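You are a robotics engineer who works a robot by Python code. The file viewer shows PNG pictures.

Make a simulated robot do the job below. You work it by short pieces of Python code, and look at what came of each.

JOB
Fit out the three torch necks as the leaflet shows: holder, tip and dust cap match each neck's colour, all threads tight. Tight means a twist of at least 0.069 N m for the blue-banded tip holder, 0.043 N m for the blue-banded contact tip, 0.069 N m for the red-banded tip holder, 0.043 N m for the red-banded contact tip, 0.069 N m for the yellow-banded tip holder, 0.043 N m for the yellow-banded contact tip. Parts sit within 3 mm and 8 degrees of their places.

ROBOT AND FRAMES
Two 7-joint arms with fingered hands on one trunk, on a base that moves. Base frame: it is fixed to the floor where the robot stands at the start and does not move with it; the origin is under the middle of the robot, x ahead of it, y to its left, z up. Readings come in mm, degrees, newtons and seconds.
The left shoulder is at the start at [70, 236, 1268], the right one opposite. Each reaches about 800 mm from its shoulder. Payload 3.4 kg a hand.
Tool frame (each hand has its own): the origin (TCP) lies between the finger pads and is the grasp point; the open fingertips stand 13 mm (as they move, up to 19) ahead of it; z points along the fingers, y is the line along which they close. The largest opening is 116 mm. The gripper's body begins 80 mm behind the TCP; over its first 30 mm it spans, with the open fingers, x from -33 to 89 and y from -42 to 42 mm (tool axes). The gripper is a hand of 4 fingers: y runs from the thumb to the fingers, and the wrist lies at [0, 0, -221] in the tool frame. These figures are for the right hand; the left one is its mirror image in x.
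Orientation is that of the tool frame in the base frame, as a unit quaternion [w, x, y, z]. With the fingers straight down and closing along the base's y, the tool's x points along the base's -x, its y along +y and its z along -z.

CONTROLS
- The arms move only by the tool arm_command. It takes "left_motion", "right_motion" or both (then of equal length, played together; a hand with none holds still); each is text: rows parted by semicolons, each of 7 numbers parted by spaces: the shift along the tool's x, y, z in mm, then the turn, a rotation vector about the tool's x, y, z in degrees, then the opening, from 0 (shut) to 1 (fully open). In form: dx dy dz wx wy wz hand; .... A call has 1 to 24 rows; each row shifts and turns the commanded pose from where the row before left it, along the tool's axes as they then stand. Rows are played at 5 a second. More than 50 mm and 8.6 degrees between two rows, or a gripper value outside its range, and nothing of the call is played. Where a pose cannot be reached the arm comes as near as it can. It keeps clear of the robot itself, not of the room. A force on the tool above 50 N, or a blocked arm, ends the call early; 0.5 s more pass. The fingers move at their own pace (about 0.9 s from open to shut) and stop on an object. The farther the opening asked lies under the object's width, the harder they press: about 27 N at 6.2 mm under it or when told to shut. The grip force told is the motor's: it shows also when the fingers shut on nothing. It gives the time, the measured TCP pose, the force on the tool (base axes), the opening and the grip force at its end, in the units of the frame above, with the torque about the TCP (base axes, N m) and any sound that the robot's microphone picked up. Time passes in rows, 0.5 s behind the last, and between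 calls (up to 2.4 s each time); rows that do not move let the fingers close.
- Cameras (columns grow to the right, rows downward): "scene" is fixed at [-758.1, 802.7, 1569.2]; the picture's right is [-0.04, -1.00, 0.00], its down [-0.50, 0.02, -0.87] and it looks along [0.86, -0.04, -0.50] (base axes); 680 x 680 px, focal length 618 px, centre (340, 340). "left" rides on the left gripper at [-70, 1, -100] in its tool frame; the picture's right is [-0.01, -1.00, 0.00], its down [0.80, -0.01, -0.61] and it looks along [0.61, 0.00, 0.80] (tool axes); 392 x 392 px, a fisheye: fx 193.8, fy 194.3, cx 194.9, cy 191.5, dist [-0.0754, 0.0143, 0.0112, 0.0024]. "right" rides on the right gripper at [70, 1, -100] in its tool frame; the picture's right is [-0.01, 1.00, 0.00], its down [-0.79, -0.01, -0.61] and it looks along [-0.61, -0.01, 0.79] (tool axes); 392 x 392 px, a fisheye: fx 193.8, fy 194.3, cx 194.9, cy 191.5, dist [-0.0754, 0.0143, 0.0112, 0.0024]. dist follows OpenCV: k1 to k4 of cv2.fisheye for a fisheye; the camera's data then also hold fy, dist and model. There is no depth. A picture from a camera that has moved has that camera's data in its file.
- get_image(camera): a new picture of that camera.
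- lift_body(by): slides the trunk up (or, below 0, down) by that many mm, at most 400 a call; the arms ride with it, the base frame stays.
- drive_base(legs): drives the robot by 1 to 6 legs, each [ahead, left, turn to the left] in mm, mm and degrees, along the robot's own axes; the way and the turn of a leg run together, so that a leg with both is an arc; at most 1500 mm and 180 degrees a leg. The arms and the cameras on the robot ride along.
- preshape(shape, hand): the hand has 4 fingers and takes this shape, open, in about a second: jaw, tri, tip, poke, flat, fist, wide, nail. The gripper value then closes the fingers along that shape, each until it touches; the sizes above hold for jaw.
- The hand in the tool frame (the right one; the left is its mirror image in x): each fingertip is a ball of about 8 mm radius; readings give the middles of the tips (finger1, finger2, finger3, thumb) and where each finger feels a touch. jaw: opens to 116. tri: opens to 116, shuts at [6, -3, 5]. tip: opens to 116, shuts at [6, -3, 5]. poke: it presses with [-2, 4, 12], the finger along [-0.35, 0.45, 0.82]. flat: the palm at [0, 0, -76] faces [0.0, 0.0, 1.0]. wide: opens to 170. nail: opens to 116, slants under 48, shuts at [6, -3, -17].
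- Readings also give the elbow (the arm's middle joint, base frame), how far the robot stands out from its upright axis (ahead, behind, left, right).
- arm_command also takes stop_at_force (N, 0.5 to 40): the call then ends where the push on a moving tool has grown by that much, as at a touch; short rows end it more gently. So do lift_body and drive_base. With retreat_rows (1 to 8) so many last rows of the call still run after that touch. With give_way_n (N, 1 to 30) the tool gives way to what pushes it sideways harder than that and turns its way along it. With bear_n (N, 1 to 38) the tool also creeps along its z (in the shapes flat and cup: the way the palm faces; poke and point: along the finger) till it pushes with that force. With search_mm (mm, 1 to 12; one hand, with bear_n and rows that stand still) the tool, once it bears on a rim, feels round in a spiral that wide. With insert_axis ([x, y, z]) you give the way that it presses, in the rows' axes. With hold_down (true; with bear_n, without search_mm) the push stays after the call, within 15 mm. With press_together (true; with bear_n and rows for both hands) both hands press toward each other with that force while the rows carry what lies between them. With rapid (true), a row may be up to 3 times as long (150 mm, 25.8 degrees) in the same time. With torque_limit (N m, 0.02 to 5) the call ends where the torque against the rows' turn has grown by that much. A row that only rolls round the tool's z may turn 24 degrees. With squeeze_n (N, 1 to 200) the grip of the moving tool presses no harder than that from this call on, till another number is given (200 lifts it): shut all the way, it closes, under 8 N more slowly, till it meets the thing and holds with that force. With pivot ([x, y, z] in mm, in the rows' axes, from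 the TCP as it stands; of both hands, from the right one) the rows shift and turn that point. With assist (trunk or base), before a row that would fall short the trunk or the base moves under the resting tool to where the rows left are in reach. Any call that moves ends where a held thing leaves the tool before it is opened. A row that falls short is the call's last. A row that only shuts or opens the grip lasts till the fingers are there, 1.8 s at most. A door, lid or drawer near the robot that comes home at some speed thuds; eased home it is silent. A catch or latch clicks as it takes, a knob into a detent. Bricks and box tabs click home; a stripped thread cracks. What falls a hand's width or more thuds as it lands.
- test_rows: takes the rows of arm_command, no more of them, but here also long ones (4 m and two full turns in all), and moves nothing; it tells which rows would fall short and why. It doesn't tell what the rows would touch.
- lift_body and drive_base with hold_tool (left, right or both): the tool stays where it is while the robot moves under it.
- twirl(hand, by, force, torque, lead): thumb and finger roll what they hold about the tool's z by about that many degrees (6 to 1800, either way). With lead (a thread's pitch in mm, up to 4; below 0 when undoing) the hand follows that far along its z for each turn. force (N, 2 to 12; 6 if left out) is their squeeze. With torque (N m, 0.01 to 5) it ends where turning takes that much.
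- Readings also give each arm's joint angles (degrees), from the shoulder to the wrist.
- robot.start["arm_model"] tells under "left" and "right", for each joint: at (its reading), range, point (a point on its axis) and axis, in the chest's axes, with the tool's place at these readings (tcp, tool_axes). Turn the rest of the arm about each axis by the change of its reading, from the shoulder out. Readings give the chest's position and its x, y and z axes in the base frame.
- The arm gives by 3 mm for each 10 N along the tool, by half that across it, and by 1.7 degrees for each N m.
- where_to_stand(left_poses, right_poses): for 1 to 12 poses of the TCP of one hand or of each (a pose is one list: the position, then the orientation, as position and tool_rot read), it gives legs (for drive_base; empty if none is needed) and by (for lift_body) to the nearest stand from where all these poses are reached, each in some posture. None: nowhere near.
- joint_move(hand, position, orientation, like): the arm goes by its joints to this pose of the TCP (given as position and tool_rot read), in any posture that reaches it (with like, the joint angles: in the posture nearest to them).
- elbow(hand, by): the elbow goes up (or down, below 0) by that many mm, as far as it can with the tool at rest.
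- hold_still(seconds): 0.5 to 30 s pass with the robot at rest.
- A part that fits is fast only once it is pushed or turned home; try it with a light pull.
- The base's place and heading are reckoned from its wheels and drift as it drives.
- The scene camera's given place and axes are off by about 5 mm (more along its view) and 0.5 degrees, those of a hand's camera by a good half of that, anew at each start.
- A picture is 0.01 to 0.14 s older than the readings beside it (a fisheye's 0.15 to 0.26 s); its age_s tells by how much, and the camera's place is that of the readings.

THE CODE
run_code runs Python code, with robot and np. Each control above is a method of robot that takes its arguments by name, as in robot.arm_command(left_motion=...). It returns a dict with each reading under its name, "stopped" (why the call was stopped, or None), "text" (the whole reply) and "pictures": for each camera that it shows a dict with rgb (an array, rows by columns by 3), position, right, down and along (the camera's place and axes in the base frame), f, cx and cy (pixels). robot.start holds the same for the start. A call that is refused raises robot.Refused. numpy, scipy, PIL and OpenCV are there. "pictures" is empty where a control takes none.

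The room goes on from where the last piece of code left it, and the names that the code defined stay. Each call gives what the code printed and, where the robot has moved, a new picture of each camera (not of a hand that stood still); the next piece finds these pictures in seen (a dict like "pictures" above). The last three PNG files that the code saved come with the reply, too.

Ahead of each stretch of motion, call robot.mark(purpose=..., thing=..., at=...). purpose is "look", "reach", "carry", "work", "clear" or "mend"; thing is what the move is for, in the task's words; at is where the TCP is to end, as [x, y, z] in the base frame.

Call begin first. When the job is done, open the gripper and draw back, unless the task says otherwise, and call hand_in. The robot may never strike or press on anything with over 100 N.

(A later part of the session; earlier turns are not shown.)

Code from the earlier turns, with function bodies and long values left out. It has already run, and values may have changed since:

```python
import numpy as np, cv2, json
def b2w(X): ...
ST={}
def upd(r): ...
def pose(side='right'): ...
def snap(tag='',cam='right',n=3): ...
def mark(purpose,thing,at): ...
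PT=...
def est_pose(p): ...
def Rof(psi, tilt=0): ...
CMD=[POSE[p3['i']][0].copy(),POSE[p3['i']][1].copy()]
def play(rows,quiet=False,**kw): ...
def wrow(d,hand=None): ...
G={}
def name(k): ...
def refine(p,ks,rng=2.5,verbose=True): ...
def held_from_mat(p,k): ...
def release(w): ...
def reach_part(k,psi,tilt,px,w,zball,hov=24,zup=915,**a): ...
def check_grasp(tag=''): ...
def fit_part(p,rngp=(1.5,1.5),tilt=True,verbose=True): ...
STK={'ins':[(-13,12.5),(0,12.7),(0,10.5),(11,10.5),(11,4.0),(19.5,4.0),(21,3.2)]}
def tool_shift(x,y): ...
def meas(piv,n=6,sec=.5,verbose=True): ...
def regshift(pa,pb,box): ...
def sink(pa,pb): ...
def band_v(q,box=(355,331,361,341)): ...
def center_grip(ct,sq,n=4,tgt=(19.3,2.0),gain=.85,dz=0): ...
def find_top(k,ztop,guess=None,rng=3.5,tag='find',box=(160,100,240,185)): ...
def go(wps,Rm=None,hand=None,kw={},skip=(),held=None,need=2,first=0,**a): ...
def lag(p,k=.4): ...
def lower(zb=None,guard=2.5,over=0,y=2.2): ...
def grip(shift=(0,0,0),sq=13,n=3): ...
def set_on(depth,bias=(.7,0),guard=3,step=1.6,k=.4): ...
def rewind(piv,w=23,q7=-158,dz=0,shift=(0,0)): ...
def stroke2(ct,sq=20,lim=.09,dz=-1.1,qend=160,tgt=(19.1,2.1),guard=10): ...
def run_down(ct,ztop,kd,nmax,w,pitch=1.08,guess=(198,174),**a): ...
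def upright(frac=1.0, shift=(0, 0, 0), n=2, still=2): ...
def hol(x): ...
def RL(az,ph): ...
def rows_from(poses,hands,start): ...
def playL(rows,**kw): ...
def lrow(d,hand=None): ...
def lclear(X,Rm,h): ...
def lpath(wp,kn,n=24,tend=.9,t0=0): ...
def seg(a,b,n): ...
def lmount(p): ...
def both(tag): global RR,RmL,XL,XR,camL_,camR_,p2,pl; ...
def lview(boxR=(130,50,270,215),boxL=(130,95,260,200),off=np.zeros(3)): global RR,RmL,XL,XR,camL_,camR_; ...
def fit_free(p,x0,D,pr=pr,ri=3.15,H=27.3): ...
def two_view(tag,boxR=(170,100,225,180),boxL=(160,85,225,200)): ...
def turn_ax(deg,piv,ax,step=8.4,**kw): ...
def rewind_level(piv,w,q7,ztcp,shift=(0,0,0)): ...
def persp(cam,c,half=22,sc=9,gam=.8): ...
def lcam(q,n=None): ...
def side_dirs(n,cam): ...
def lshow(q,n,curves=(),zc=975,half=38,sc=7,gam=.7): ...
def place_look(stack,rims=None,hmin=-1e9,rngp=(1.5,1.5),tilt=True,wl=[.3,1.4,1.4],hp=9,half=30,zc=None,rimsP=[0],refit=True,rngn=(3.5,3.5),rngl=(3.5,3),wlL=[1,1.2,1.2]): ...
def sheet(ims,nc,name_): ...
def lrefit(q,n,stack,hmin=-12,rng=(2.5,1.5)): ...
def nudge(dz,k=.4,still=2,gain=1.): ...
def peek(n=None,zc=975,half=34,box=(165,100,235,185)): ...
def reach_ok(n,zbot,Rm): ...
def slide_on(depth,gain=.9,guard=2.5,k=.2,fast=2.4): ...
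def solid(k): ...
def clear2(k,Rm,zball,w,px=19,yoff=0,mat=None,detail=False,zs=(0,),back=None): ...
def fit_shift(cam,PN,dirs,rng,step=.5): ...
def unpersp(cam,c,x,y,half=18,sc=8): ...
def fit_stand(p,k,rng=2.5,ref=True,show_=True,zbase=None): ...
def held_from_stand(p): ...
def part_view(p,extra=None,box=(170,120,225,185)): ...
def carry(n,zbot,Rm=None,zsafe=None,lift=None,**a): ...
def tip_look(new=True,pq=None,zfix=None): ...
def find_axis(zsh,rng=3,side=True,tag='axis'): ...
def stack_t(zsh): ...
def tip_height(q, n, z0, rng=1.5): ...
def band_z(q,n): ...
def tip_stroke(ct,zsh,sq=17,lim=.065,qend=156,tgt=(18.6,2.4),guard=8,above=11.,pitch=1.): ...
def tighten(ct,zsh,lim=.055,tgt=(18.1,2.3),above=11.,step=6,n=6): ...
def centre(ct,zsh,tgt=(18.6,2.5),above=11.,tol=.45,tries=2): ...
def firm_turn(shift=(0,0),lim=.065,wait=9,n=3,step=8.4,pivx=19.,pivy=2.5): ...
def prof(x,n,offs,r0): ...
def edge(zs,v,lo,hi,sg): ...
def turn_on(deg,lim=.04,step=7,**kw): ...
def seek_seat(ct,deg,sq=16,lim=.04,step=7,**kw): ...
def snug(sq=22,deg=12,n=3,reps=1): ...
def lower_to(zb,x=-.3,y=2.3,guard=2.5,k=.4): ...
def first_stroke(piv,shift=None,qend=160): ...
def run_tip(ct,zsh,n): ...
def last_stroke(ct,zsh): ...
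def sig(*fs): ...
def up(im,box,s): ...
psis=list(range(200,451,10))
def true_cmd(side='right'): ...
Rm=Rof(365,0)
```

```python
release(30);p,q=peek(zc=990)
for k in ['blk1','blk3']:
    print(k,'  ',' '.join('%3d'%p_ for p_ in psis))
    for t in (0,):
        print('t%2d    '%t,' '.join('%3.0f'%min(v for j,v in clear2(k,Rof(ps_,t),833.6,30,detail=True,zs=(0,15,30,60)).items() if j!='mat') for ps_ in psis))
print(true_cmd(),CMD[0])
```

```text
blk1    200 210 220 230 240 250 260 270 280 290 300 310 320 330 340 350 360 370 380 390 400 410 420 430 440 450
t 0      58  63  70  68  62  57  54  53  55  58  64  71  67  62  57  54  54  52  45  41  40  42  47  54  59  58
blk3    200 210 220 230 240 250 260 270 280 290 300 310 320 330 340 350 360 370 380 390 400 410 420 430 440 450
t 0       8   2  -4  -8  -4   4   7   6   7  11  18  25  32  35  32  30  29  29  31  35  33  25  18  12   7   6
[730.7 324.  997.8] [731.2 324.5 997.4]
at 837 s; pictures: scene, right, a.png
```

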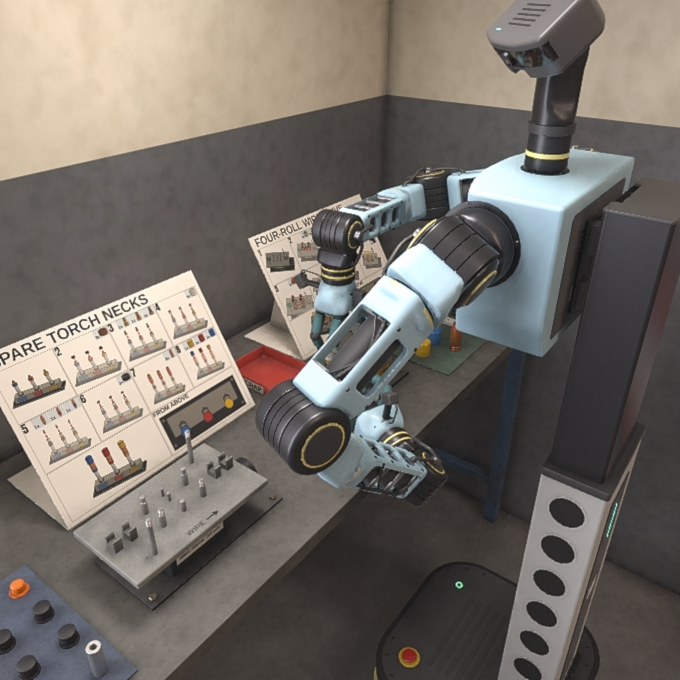

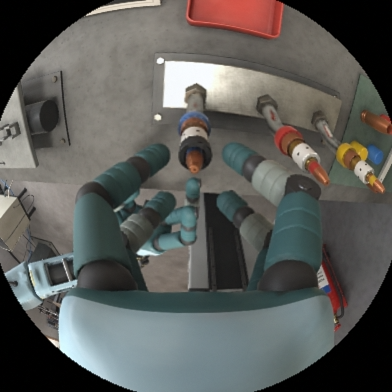

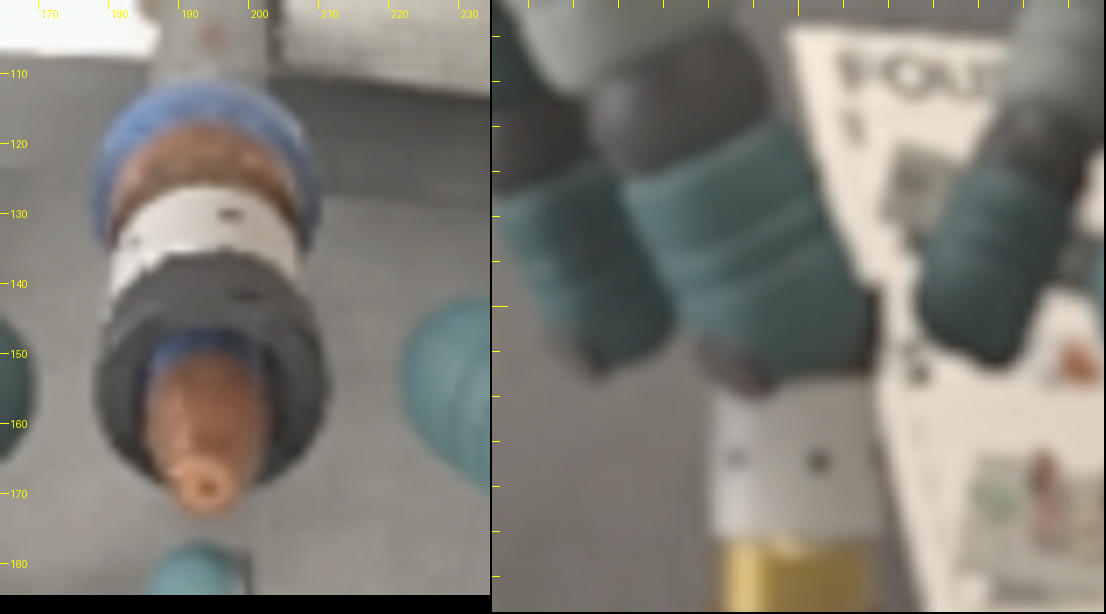

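```python
p=reach_part('blk1',362,0,19,31,833.6,hov=24,zup=940,first=3)
print(true_cmd(),CMD[0])
if G['score']>3.5 and np.abs((G['c']-PT['blk1'])[:2]).max()<2.5:
    CMD[0]=true_cmd();refine(G['p'],['blk1']);lower(833.4,y=1.);check_grasp()
```

```text
rows 19 clear 26.4 ('Y', 7)
t 842.2 tcp [ 744.7 -225.8  863.2] psi 2.1 lean -0.0 off cmd [ 1.3 -1.5  0.6] [0.0, 0.0, 0.12] F [-0.5  0.3 -0.3] T [-0.022, -0.005, 0.02] w 31.2 gf 0.1 stop None
  tips [[19.2, 23.2, 4.1], [-19.1, 22.9, 5.0], [-17.6, -22.9, 3.6], [17.8, -23.4, 3.3]] q [55.7, 86.8, -88.8, 107.7, -103.1, 59.4, -67.9] elbow [ 497. -308. 1244.]
  > right_mean force: [-0.01, -0.16, -0.32]
blk1 seen [ 762.8 -222.7  834.2] vs map [0.5 0.9] radii [9.7 6.3] score 4.4 pinch [ 763.3 -223.7  858.6]
[ 743.4 -224.8  863.1] [ 743.4 -224.3  862.6]
blk1 [ 762.8 -222.7  834.2] [0.5 0.9 0. ] [9.69, 6.34] 4.4
resid {'blk1': [0.08, 0.04]} pose shift [-0.3 -0.7  0.1] mount [ 70.    0.5 -97.8]
lag [ 0.7 -0.4  0.7]
move [ -0.4   1.8 -25.1]
t 843.9 tcp [ 743.8 -223.9  837.7] psi 2.1 lean -0.0 off cmd [ 0.4 -0.7 -0.7] [0.0, 0.0, 0.12] F [ 0.6 -0.1 -0.6] T [0.0, 0.0, 0.05] w 31.2 gf 0.0 stop None
  tips [[19.2, 23.2, 4.1], [-19.1, 22.9, 5.0], [-17.6, -22.9, 3.6], [17.8, -23.4, 3.3]] q [53.5, 84.0, -90.1, 104.8, -104.7, 56.2, -67.1] elbow [ 504. -303. 1237.]
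  > right_mean force: [-0.22, -0.5, -0.3]
part top [ 762.4 -223.8  834.1] [9.6 6.3] 4.0 pinch [ 762.4 -221.7  833.3] d [ 0.  -2.1  0.8] in tool [19.   2.1  4.2]
at 844 s; pictures: scene, right, a.png
```

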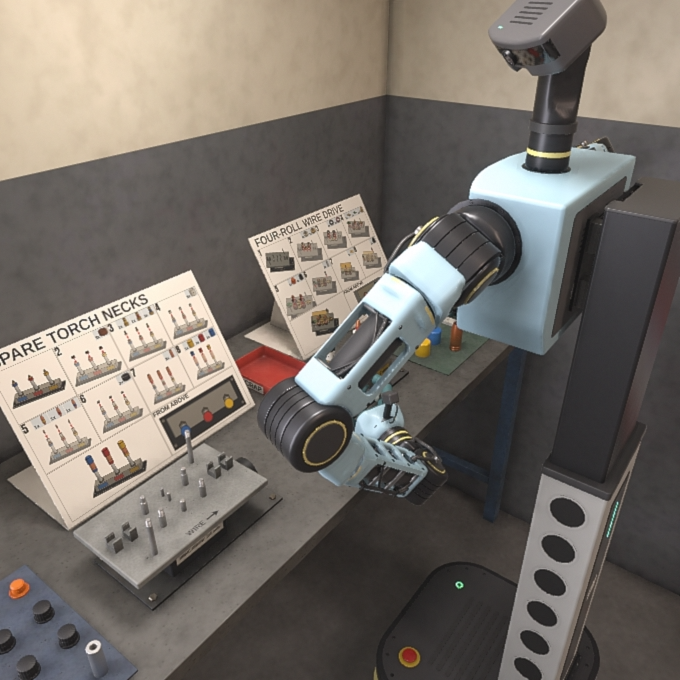

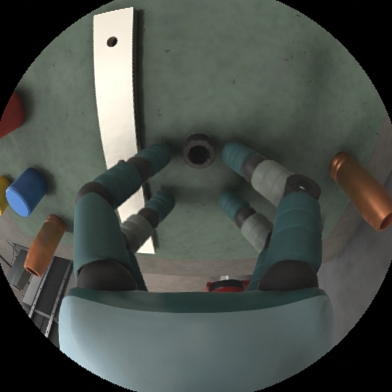

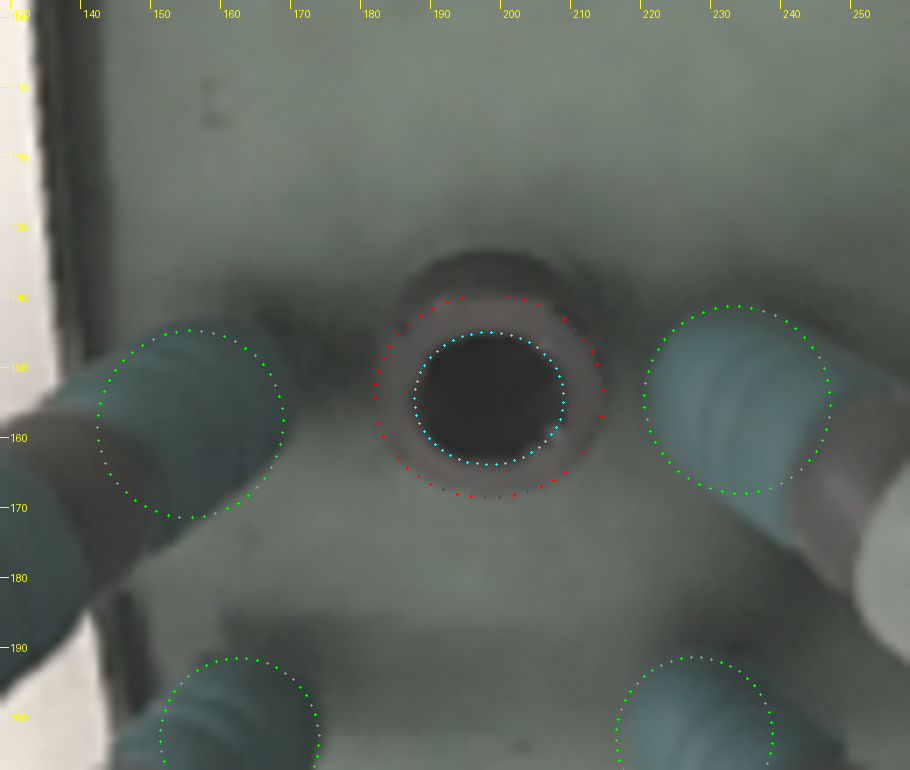

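```python
p=grip(sq=9,n=4);G['p']=p
X,Rm=est_pose(p);G['above']=PT['blk1'][2]-(X+Rm@[19,0,5])[2];print(G['above']);held_from_mat(p,'blk1');fit_part(p,tilt=False);sheet(part_view(p),2,'a.png')
```

```text
t 846.0 tcp [ 743.9 -223.9  837.8] psi 2.1 lean -0.0 off cmd [ 0.5 -0.7 -0.6] [0.0, 0.0, 0.12] F [-0.5  1.2 -0.6] T [-0.033, 0.025, 0.02] w 9.4 gf 9.0 stop None
  tips [[18.8, 16.3, 4.9], [-18.7, 6.5, 4.9], [-19.2, -7.0, 4.8], [18.0, -16.4, 4.8]] q [53.5, 84.0, -90.1, 104.8, -104.8, 56.2, -67.1] elbow [ 504. -303. 1237.]
  > right_mean force: [-0.14, -0.07, -0.04]
  > right_touch: [[17.2, 10.5, 4.8], -, -, [19.1, -9.2, 4.6]]
0.694480989474414
held top [18.5  0.7  4.3] bottom [18.5  0.7 14.3] [6.4] 4.2
in hand: top [18.65, 0.59, 4.31] bot [18.67, 0.59, 14.31] tilt in tool [ 0.1 -0. ] tilt in world [-0. -0.] 3.7
at 846 s; pictures: scene, right, a.png
```

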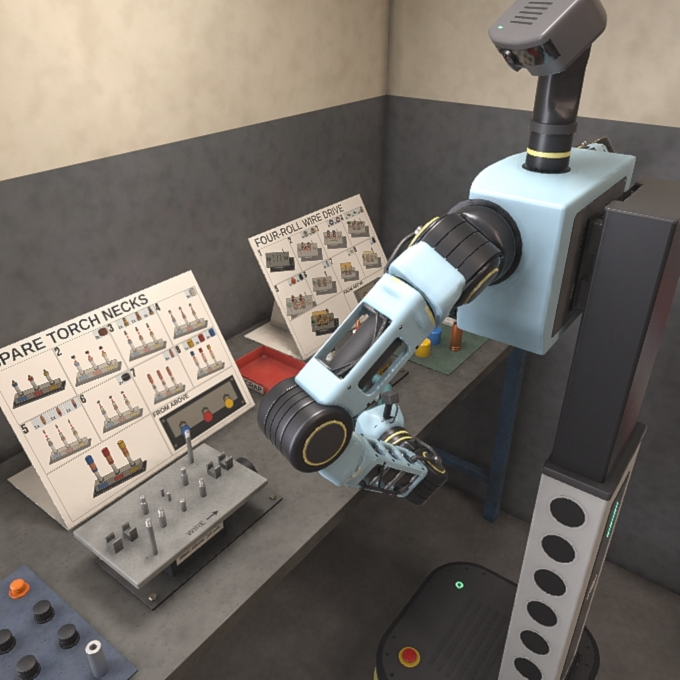

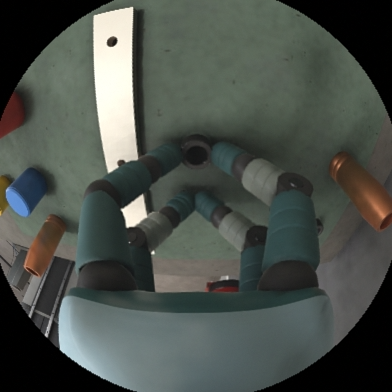

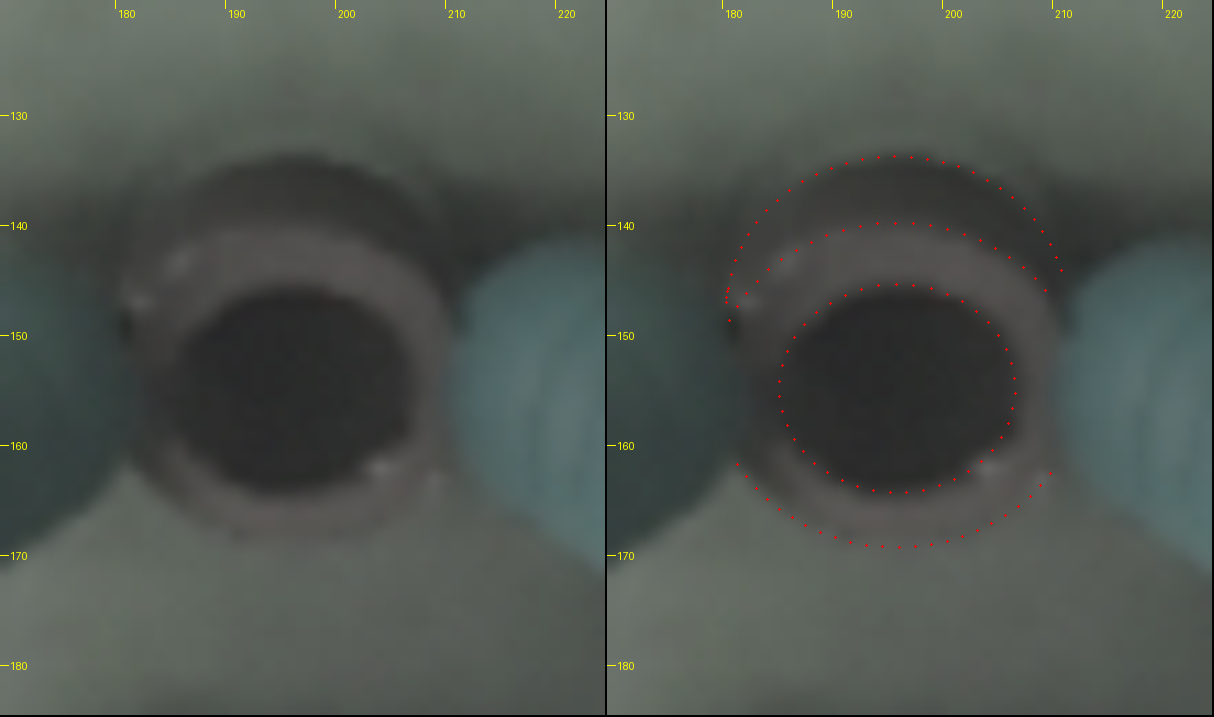

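```python
Rm=Rof(362,0);print(reach_ok('R',1014,Rm))
carry('R',1014,Rm=Rm,lift=935,zsafe=1032)
place_look(STK['t'],rims=[2,6,12,14],tilt=False,rngp=(1,1),zc=1005)
```

```text
every row is in reach
rows 17 clear 2.5 ('R', 16)
t 850.6 tcp [ 728.4  237.  1028.3] psi 2.1 lean 0.1 off cmd [-1.1  0.6 -0. ] [0.05, 0.1, 0.12] F [-0.4 -0.1 -0.4] T [-0.001, -0.014, -0.02] w 10.3 gf 9.3 stop None
  tips [[19.4, 15.3, 3.7], [-19.3, 5.4, 4.7], [-18.9, -6.4, 4.9], [18.0, -15.7, 4.4]] q [79.4, 12.8, -84.8, 110.1, -98.9, 96.1, 3.9] elbow [ 730.  -68. 1219.]
  > right_mean force: [0.19, 0.07, -0.04]
  > right_touch: [[17.2, 10.4, 4.5], -, -, [18.5, -9.0, 3.7]]
left refit -0.22 0.74 -0.08
in hand: top [19.06, 0.4, 4.31] bot [19.08, 0.4, 14.31] tilt in tool [ 0.1 -0. ] tilt in world [ 0. -0.] 4.6
right: neck vs map [ 0.8 -1.2] 4.6 err x 1.54 (corr 1.82) y 2.61 | left: err -0.77 (right says -0.72) dz -1.05 score 3.4 | bottom z 1013.4 | joint err [ 1.7 -2.6] tool 1.61 2.64
at 851 s; pictures: scene, right, a.png
```

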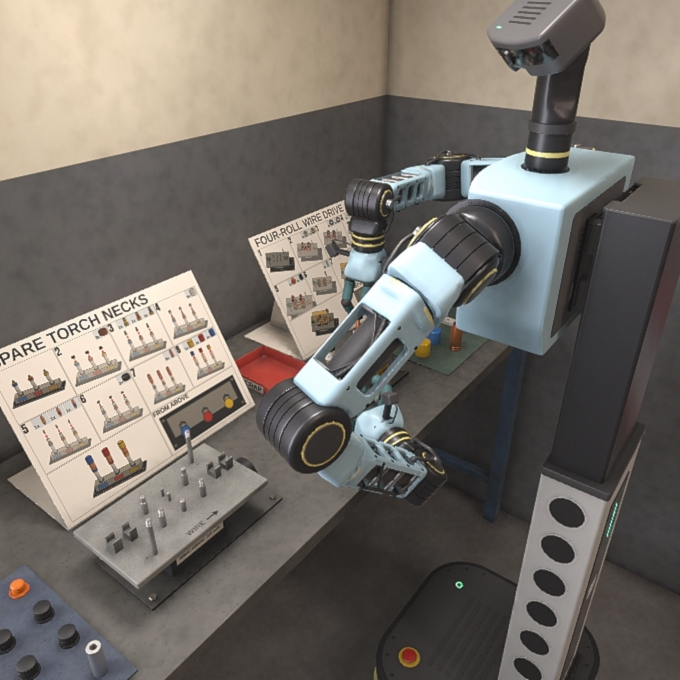

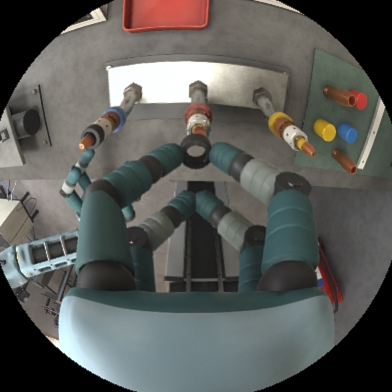

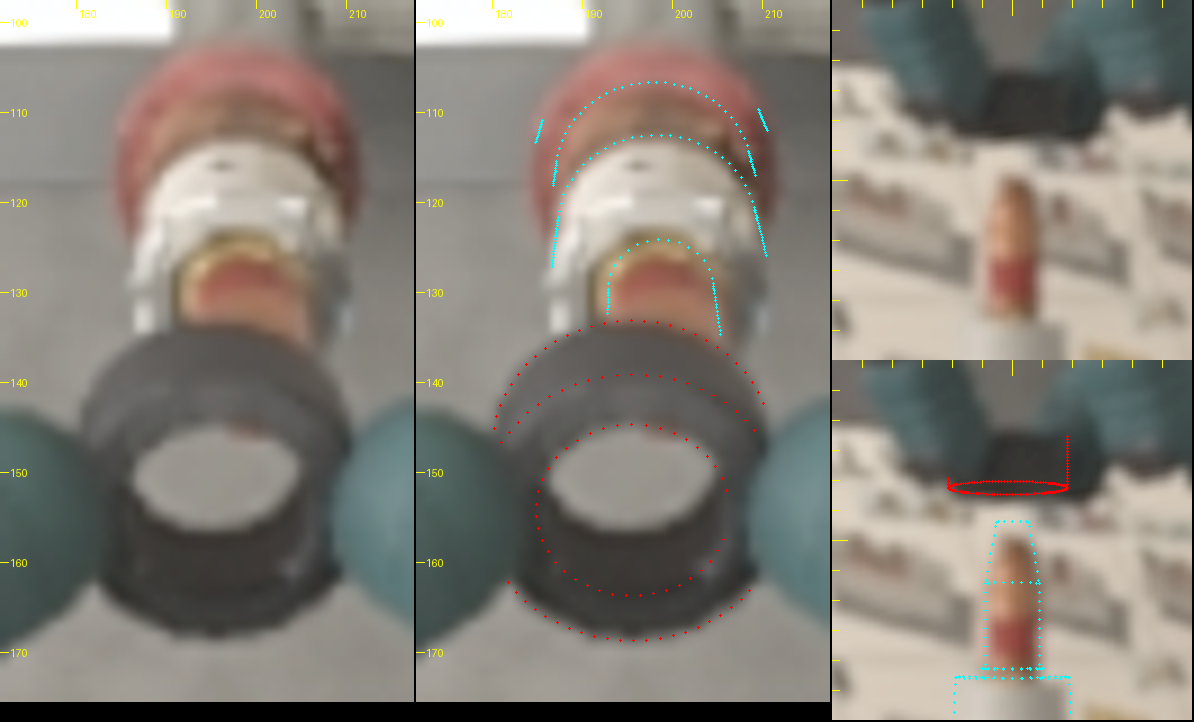

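```python
nudge(11);print(ST['stopped'])
place_look(STK['t'],rims=[2,6,12,14],tilt=False,rngp=(.5,.5),zc=1000)
import shutil;shutil.copy('a.png','b.png')
if not ST['stopped'] and np.linalg.norm(G['err'][:2])<1.6:
    zb=(pose()[0]+pose()[1]@G['bot'])[2];r=slide_on(zb-981,guard=2.5);peek(zc=990)
```

```text
lag [-1.2  1.1  0.5]
None
left refit 0.19 0.33 -0.06
in hand: top [19.32, 0.15, 4.31] bot [19.33, 0.15, 14.31] tilt in tool [ 0.1 -0. ] tilt in world [-0.  -0.1] 4.4
right: neck vs map [ 1.2 -0.3] 4.5 err x 0.84 (corr 1.12) y 0.08 | left: err 1.04 (right says 0.54) dz -1.04 score 2.9 | bottom z 1001.5 | joint err [1.4 0. ] tool 1.37 0.04
lag [-0.7  0.7 -0.7]
  (cmd was [730.5 235.7 996. ] )
t 855.0 tcp [730.6 235.3 998.3] psi 2.2 lean -0.0 off cmd [0. 0. 0.] [0.0, 0.0, 0.22] F [-0.2  0.7  0.8] T [0.025, -0.031, -0.04] w 9.3 gf 9.6 stop stopped in row 13 (right hand): the force on the tool changed by as much as was asked; the commanded pose now lies on the row's line, as far along as the tool got
  tips [[19.4, 15.3, 3.7], [-19.3, 5.4, 4.7], [-18.9, -6.4, 4.9], [18.0, -15.7, 4.4]] q [77.0, 13.5, -88.0, 109.3, -102.4, 93.1, 2.8] elbow [ 726.  -73. 1210.]
  > right_touch: [[17.8, 9.2, 4.2], -, -, [18.7, -9.6, 4.0]]
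  > stopped in row 13 (right hand): the force on the tool changed by as much as was asked; the commanded pose now lies on the row's line, as far along as the tool got
bottom [749.9 235.9 984. ]
at 855 s; pictures: scene, right, b.png, a.png
```

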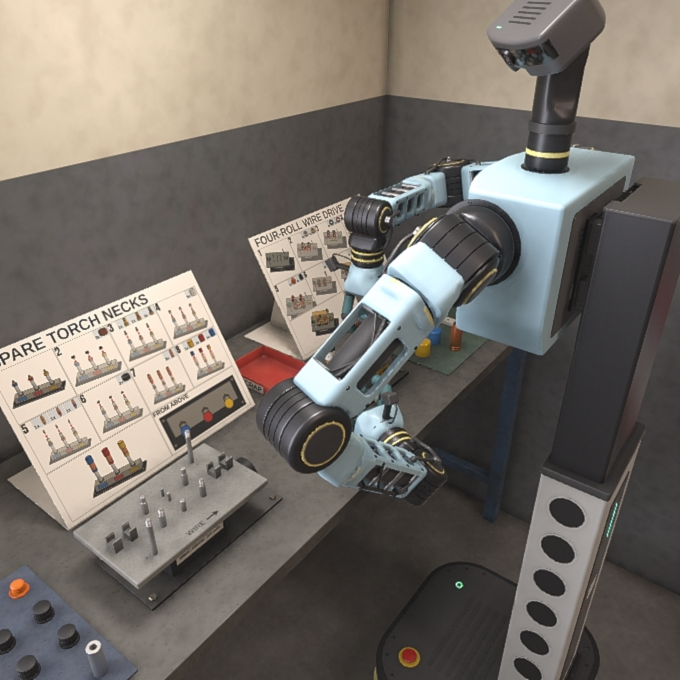

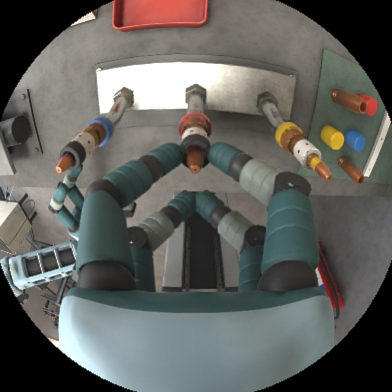

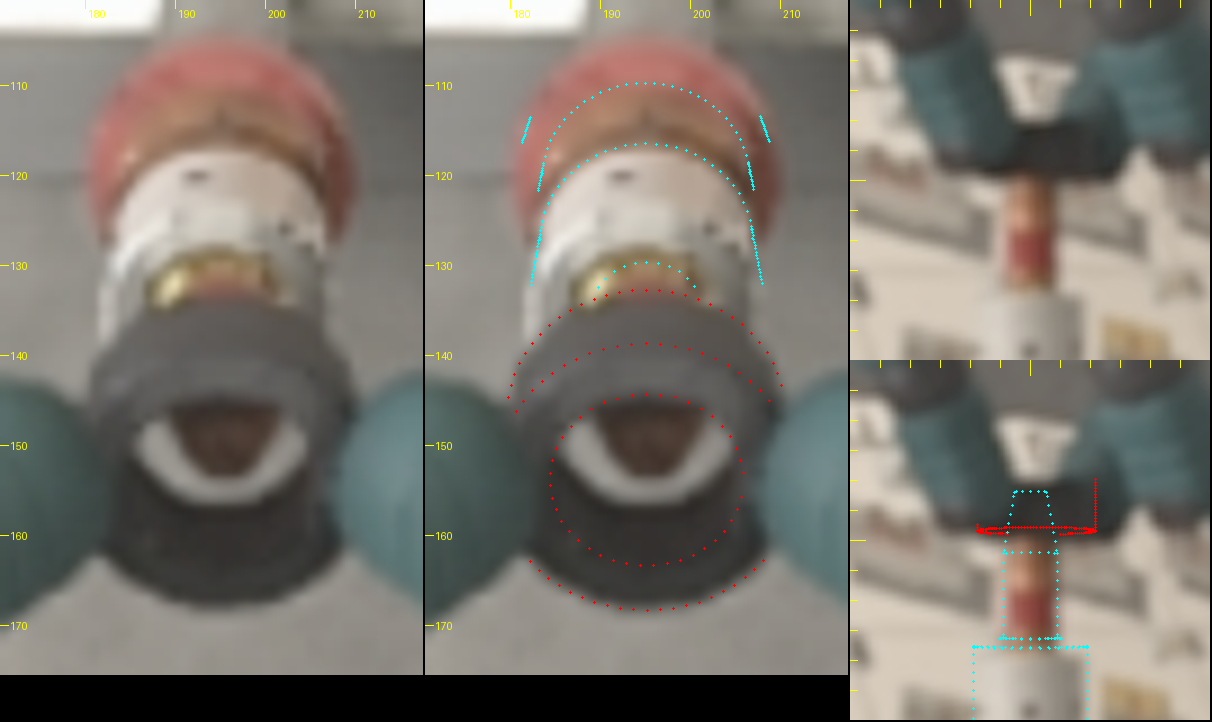

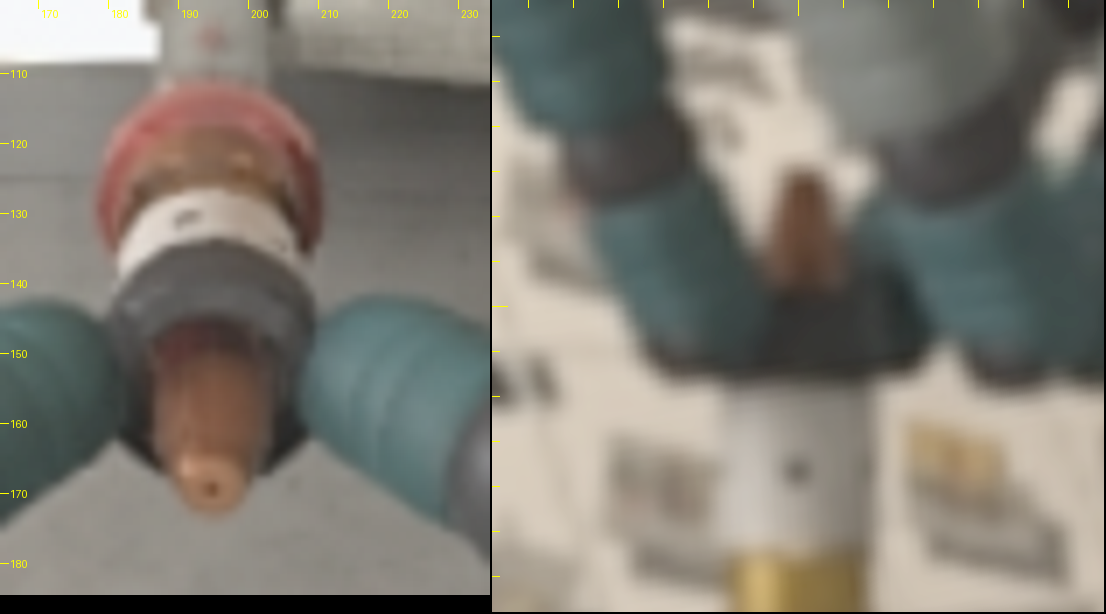

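```python
print(true_cmd(),CMD[0])
r=play([wrow([-1.2,0,0]),wrow([0,0,-.8]),wrow([0,0,-.8]),wrow([0,0,-.8])],stop_at_force=3);print(pose()[0]+pose()[1]@G['bot'])
release(30);p,q=peek(zc=990)
```

```text
[731.2 234.8 997.9] [730.6 235.3 998.3]
t 856.0 tcp [729.7 234.1 997.6] psi 2.2 lean -0.0 off cmd [ 0.4 -1.2  1.7] [0.0, 0.0, 0.22] F [-0.8  0.1  1.6] T [-0.009, -0.02, 0.01] w 9.1 gf 9.0 stop None
  tips [[19.4, 15.3, 3.7], [-19.3, 5.4, 4.7], [-18.9, -6.4, 4.9], [18.0, -15.7, 4.4]] q [76.9, 13.5, -88.1, 109.3, -102.5, 93.0, 2.8] elbow [ 727.  -69. 1209.]
  > right_touch: [[18.7, 8.5, 4.2], -, -, [19.9, -9.7, 3.9]]
[749.  234.7 983.3]
at 857 s; pictures: scene, right, a.png
```

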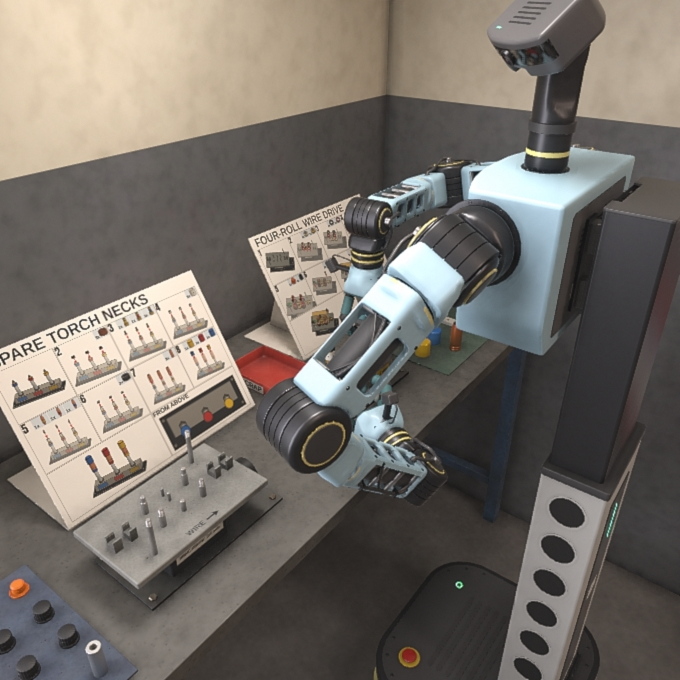

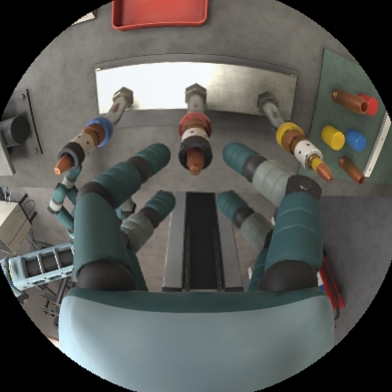

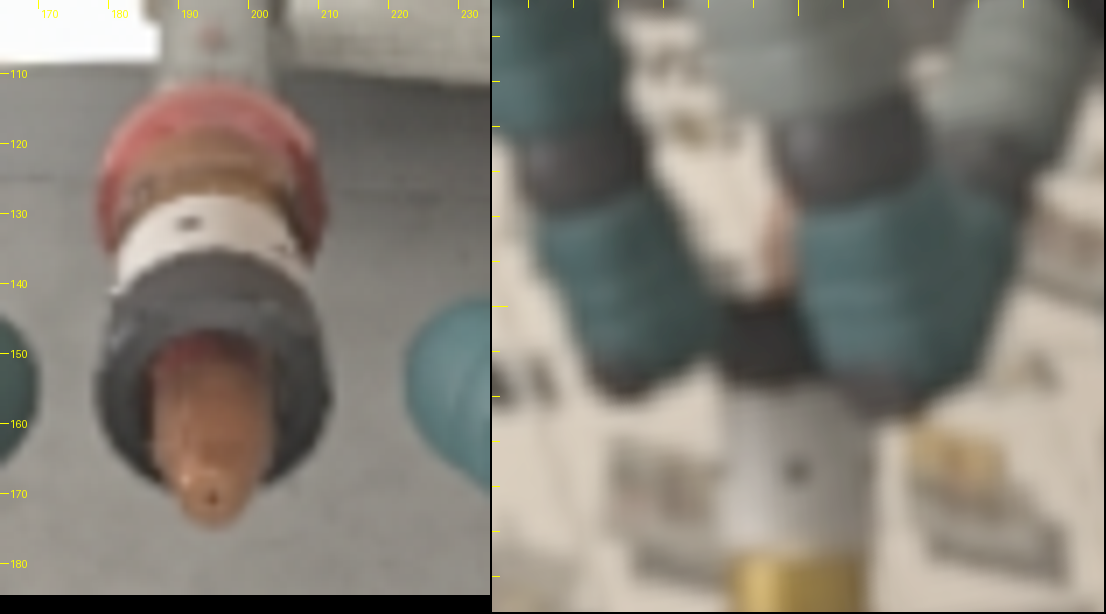

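```python
CMD[0]=true_cmd()
p=reach_part('blk3',362,0,19,31,833.6,hov=24,zup=945,first=3)
print(true_cmd(),CMD[0])
if G['score']>3.5 and np.abs((G['c']-PT['blk3'])[:2]).max()<2.5:
    CMD[0]=true_cmd();refine(G['p'],['blk3']);lower(833.4,y=1.);check_grasp()
```

```text
rows 19 clear 27.6 ('Y', 5)
t 862.4 tcp [ 669.  -345.3  861.6] psi 2.2 lean 0.2 off cmd [ 2.1  1.  -1. ] [0.2, 0.16, 0.22] F [-0.1  0.7 -0.7] T [-0.02, 0.009, 0.02] w 30.6 gf 0.1 stop None
  tips [[19.7, 22.6, 3.9], [-18.7, 23.2, 4.7], [-18.8, -23.0, 4.8], [18.9, -23.4, 4.0]] q [61.7, 100.7, -101.7, 99.0, -90.9, 50.2, -94.4] elbow [ 435. -308. 1281.]
  > right_mean force: [0.13, 0.05, -0.22]
blk3 seen [ 687.  -344.   834.1] vs map [1.1 1.7] radii [9.6 6.2] score 4.2 pinch [ 688.3 -343.5  857.1]
[ 667.  -346.1  862.5] [ 667.  -346.4  862.6]
blk3 [ 687.  -344.   834.1] [1.1 1.7 0. ] [9.6, 6.2] 4.2
resid {'blk3': [0.11, 0.09]} pose shift [-0.7 -1.3  0.3] mount [ 69.9   0.5 -97.7]
lag [ 1.6  0.6 -0.1]
move [ -0.8   0.6 -24. ]
t 864.0 tcp [ 666.7 -344.7  838.7] psi 2.1 lean 0.2 off cmd [-0.4  0.4  0.3] [0.09, 0.21, 0.07] F [-0.  -1.2  0.1] T [-0.022, -0.005, -0.01] w 30.6 gf 0.2 stop None
  tips [[19.7, 22.6, 3.9], [-18.7, 23.2, 4.7], [-18.8, -23.0, 4.8], [18.9, -23.4, 4.0]] q [59.8, 97.6, -103.8, 96.3, -90.6, 46.1, -94.1] elbow [ 449. -307. 1271.]
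  > right_mean force: [-0.22, 0.1, -0.34]
part top [ 685.7 -345.7  834.2] [9.6 6.3] 4.1 pinch [ 685.1 -343.2  833.8] d [ 0.6 -2.6  0.4] in tool [19.5  2.6  4.6]
at 864 s; pictures: scene, right, a.png
```

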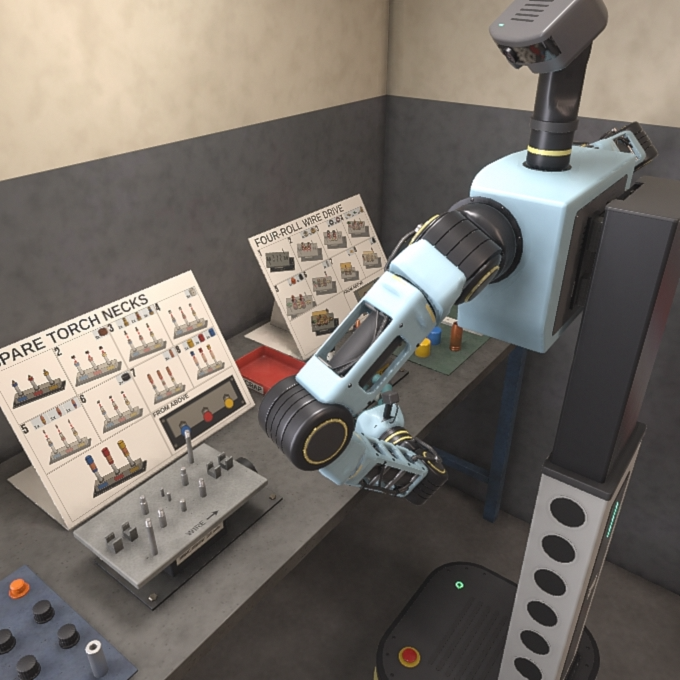

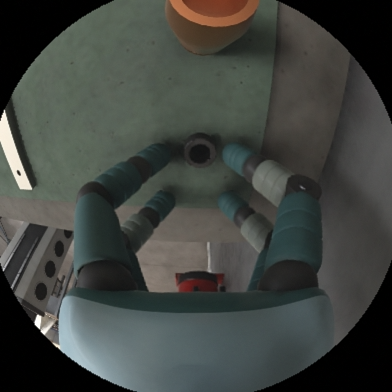

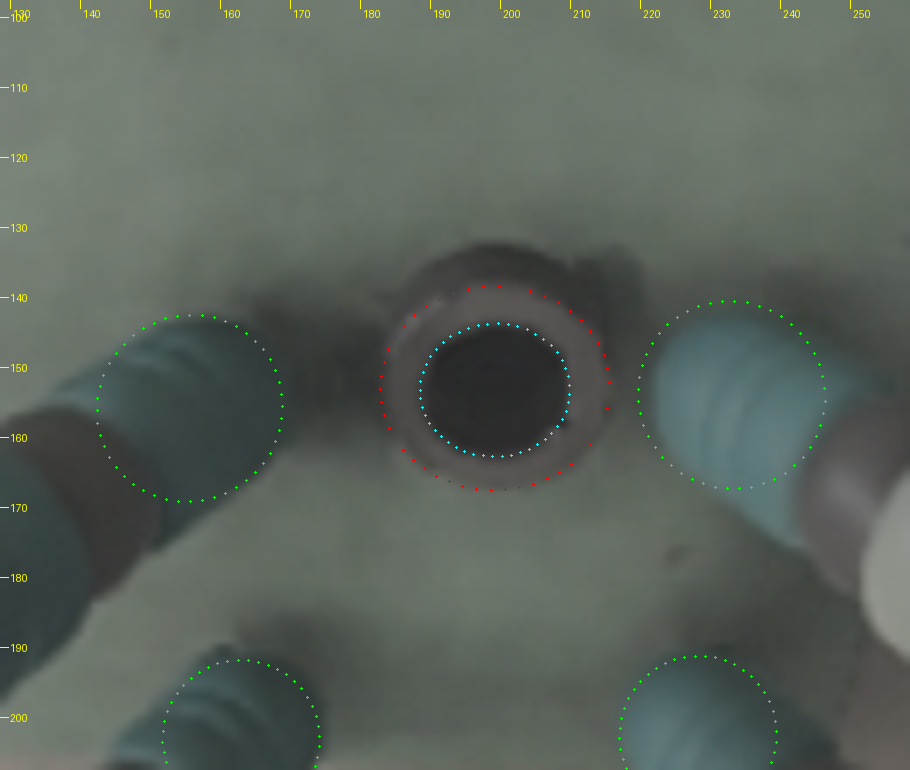

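```python
p=grip(tool_shift(.5,.7)+[0,0,-.2],sq=9,n=4);G['p']=p
X,Rm=est_pose(p);G['above']=PT['blk3'][2]-(X+Rm@[19,0,5])[2];print(G['above']);held_from_mat(p,'blk3');fit_part(p,tilt=False);sheet(part_view(p),2,'a.png')
print(reach_ok('Y',1014,Rof(355,0)))
```

```text
t 866.4 tcp [ 668.  -345.3  839.1] psi 2.1 lean 0.2 off cmd [0.4 0.5 0.9] [0.09, 0.21, 0.07] F [ 0.  -0.5  0.5] T [-0.035, 0.01, 0.03] w 9.2 gf 9.3 stop None
  tips [[18.5, 16.2, 4.1], [-18.6, 5.6, 4.6], [-18.7, -6.7, 3.9], [17.8, -14.1, 3.9]] q [59.8, 97.5, -103.7, 96.0, -90.5, 46.2, -94.3] elbow [ 450. -309. 1273.]
  > right_mean force: [0.01, 0.06, 0.06]
  > right_touch: [[18.4, 11.3, 3.8], -, -, [18.1, -8.3, 3.5]]
-0.031090390428062165
held top [18.2  2.3  5. ] bottom [18.2  2.3 15. ] [6.4] 4.1
in hand: top [18.48, 2.21, 5.03] bot [18.51, 2.21, 15.03] tilt in tool [0.1 0. ] tilt in world [0. 0.] 3.8
every row is in reach
at 866 s; pictures: scene, right, a.png
```

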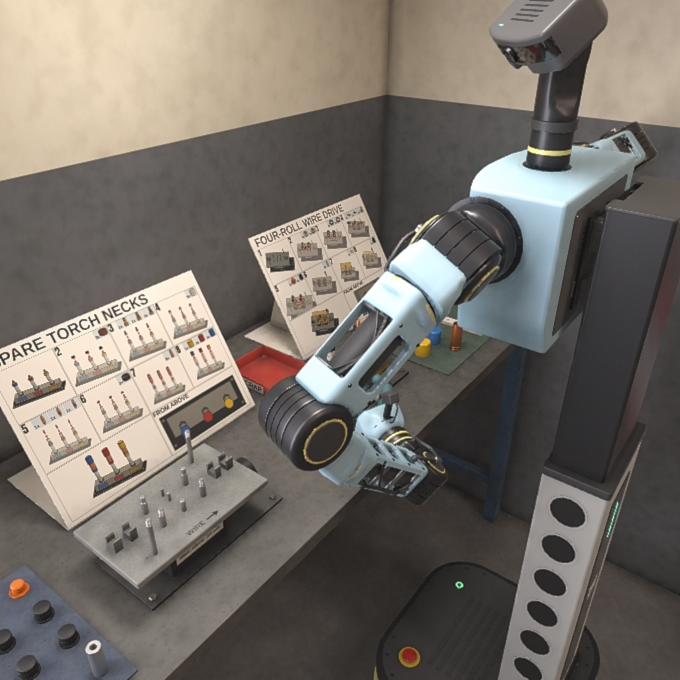

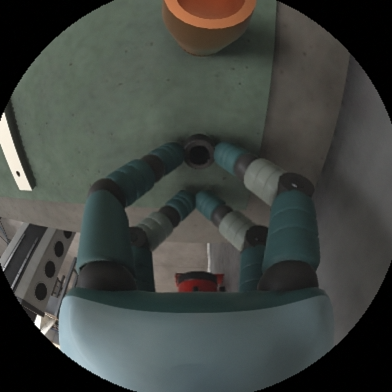

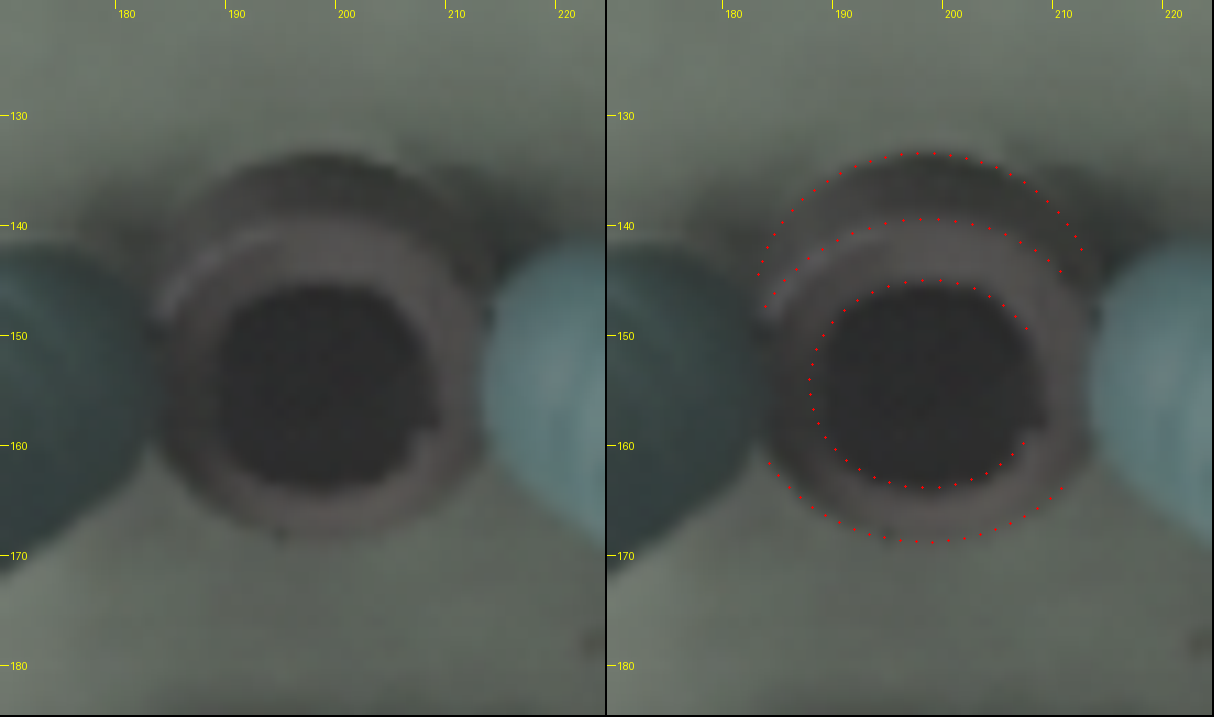

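```python
mark('carry',name('blk3'),[728,146,1000])
play([wrow([0,0,2]),wrow([0,0,4]),wrow([0,0,6])]);p=snap('lift blk3');G['p']=p
fit_part(p,tilt=False);sheet(part_view(p),2,'a.png')
```

```text
t 867.6 tcp [ 666.7 -346.2  851.8] psi 2.2 lean -0.1 off cmd [-1.  -0.4  1.6] [0.1, -0.05, 0.22] F [ 0.3 -0.3 -0.9] T [0.027, -0.017, 0.0] w 8.9 gf 8.9 stop None
  tips [[18.5, 16.2, 4.1], [-19.8, 4.0, 4.9], [-18.7, -6.7, 3.9], [18.4, -13.1, 4.0]] q [60.2, 99.5, -102.3, 98.0, -90.9, 48.0, -94.2] elbow [ 444. -308. 1279.]
  > right_touch: [[19.0, 10.9, 4.3], -, -, [17.9, -8.2, 4.5]]
in hand: top [18.07, 1.98, 5.03] bot [18.09, 1.98, 15.03] tilt in tool [0.1 0. ] tilt in world [0.1 0. ] 3.4
at 868 s; pictures: scene, right, a.png
```

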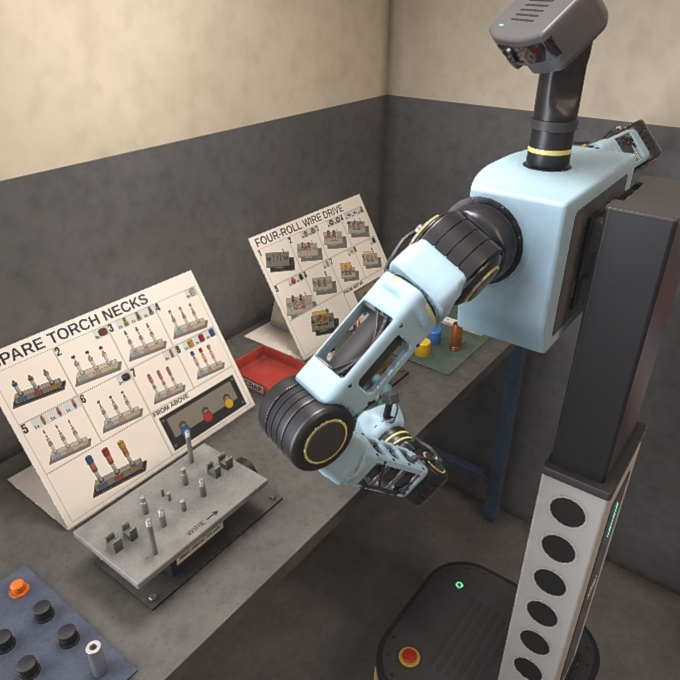

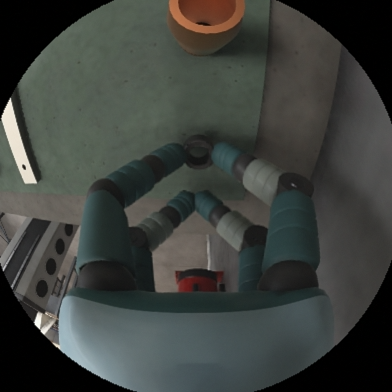

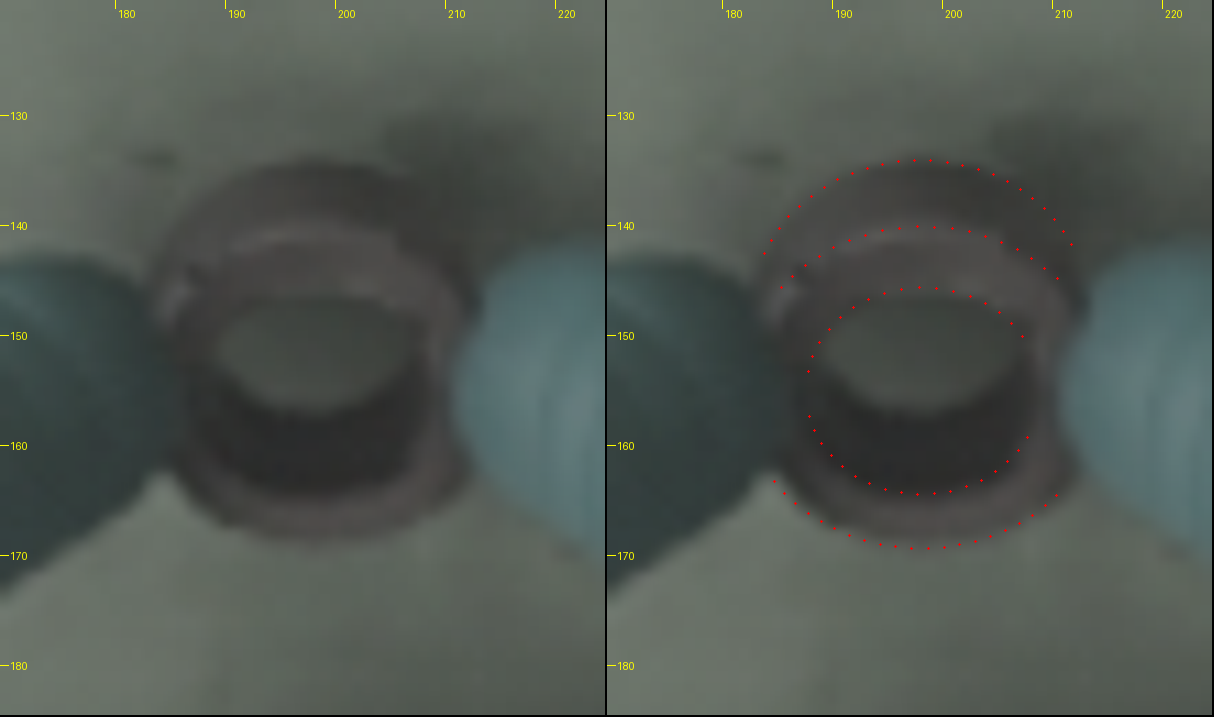

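```python
t0=G['top'].copy();upd(robot.hold_still(seconds=1.5));p=snap('lift blk3');G['p']=p;fit_part(p,tilt=False);print(ST['right_fingertips'],ST['right_gripper_force'])
if np.linalg.norm(G['top']-t0)<.5 and ST['right_fingertips'][0][1]-ST['right_fingertips'][3][1]>28:
    carry('Y',1014,Rm=Rof(355,0),lift=935,zsafe=1032)
    place_look(STK['t'],rims=[2,6,12,14],tilt=False,rngp=(1,1),zc=1005)
```

```text
in hand: top [18.06, 1.95, 5.03] bot [18.09, 1.95, 15.03] tilt in tool [0.1 0. ] tilt in world [0.  0.1] 3.5
[[18.5, 16.2, 4.1], [-19.8, 4.0, 4.9], [-18.7, -6.7, 3.9], [18.4, -13.1, 4.0]] 8.8
rows 17 clear 2.5 ('Y', 16)
t 874.0 tcp [ 728.9  151.3 1029.4] psi 355.1 lean 0.1 off cmd [-0.   1.3  0.4] [0.05, 0.1, 0.15] F [0.2 0.5 0.1] T [0.014, -0.001, 0.01] w 9.0 gf 9.5 stop None
  tips [[18.5, 16.2, 4.1], [-19.8, 4.0, 4.9], [-18.7, -6.7, 3.9], [18.4, -13.1, 4.0]] q [77.7, 31.1, -82.9, 123.7, -98.4, 96.5, 5.9] elbow [ 700. -152. 1221.]
  > right_mean force: [-0.16, -0.01, -0.21]
  > right_touch: [[18.4, 10.6, 3.9], -, -, [17.1, -7.6, 3.9]]
left refit 0.33 1.44 -0.22
in hand: top [18.55, 2.01, 5.03] bot [18.57, 2.01, 15.03] tilt in tool [0.1 0. ] tilt in world [-0.  -0.1] 4.9
right: neck vs map [ 1.1 -0.5] 4.5 err x 1.14 (corr 1.41) y 1.94 | left: err -0.29 (right says -0.33) dz -1.00 score 2.7 | bottom z 1013.9 | joint err [ 1.1 -2. ] tool 1.26 1.95
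at 874 s; pictures: scene, right, a.png
```

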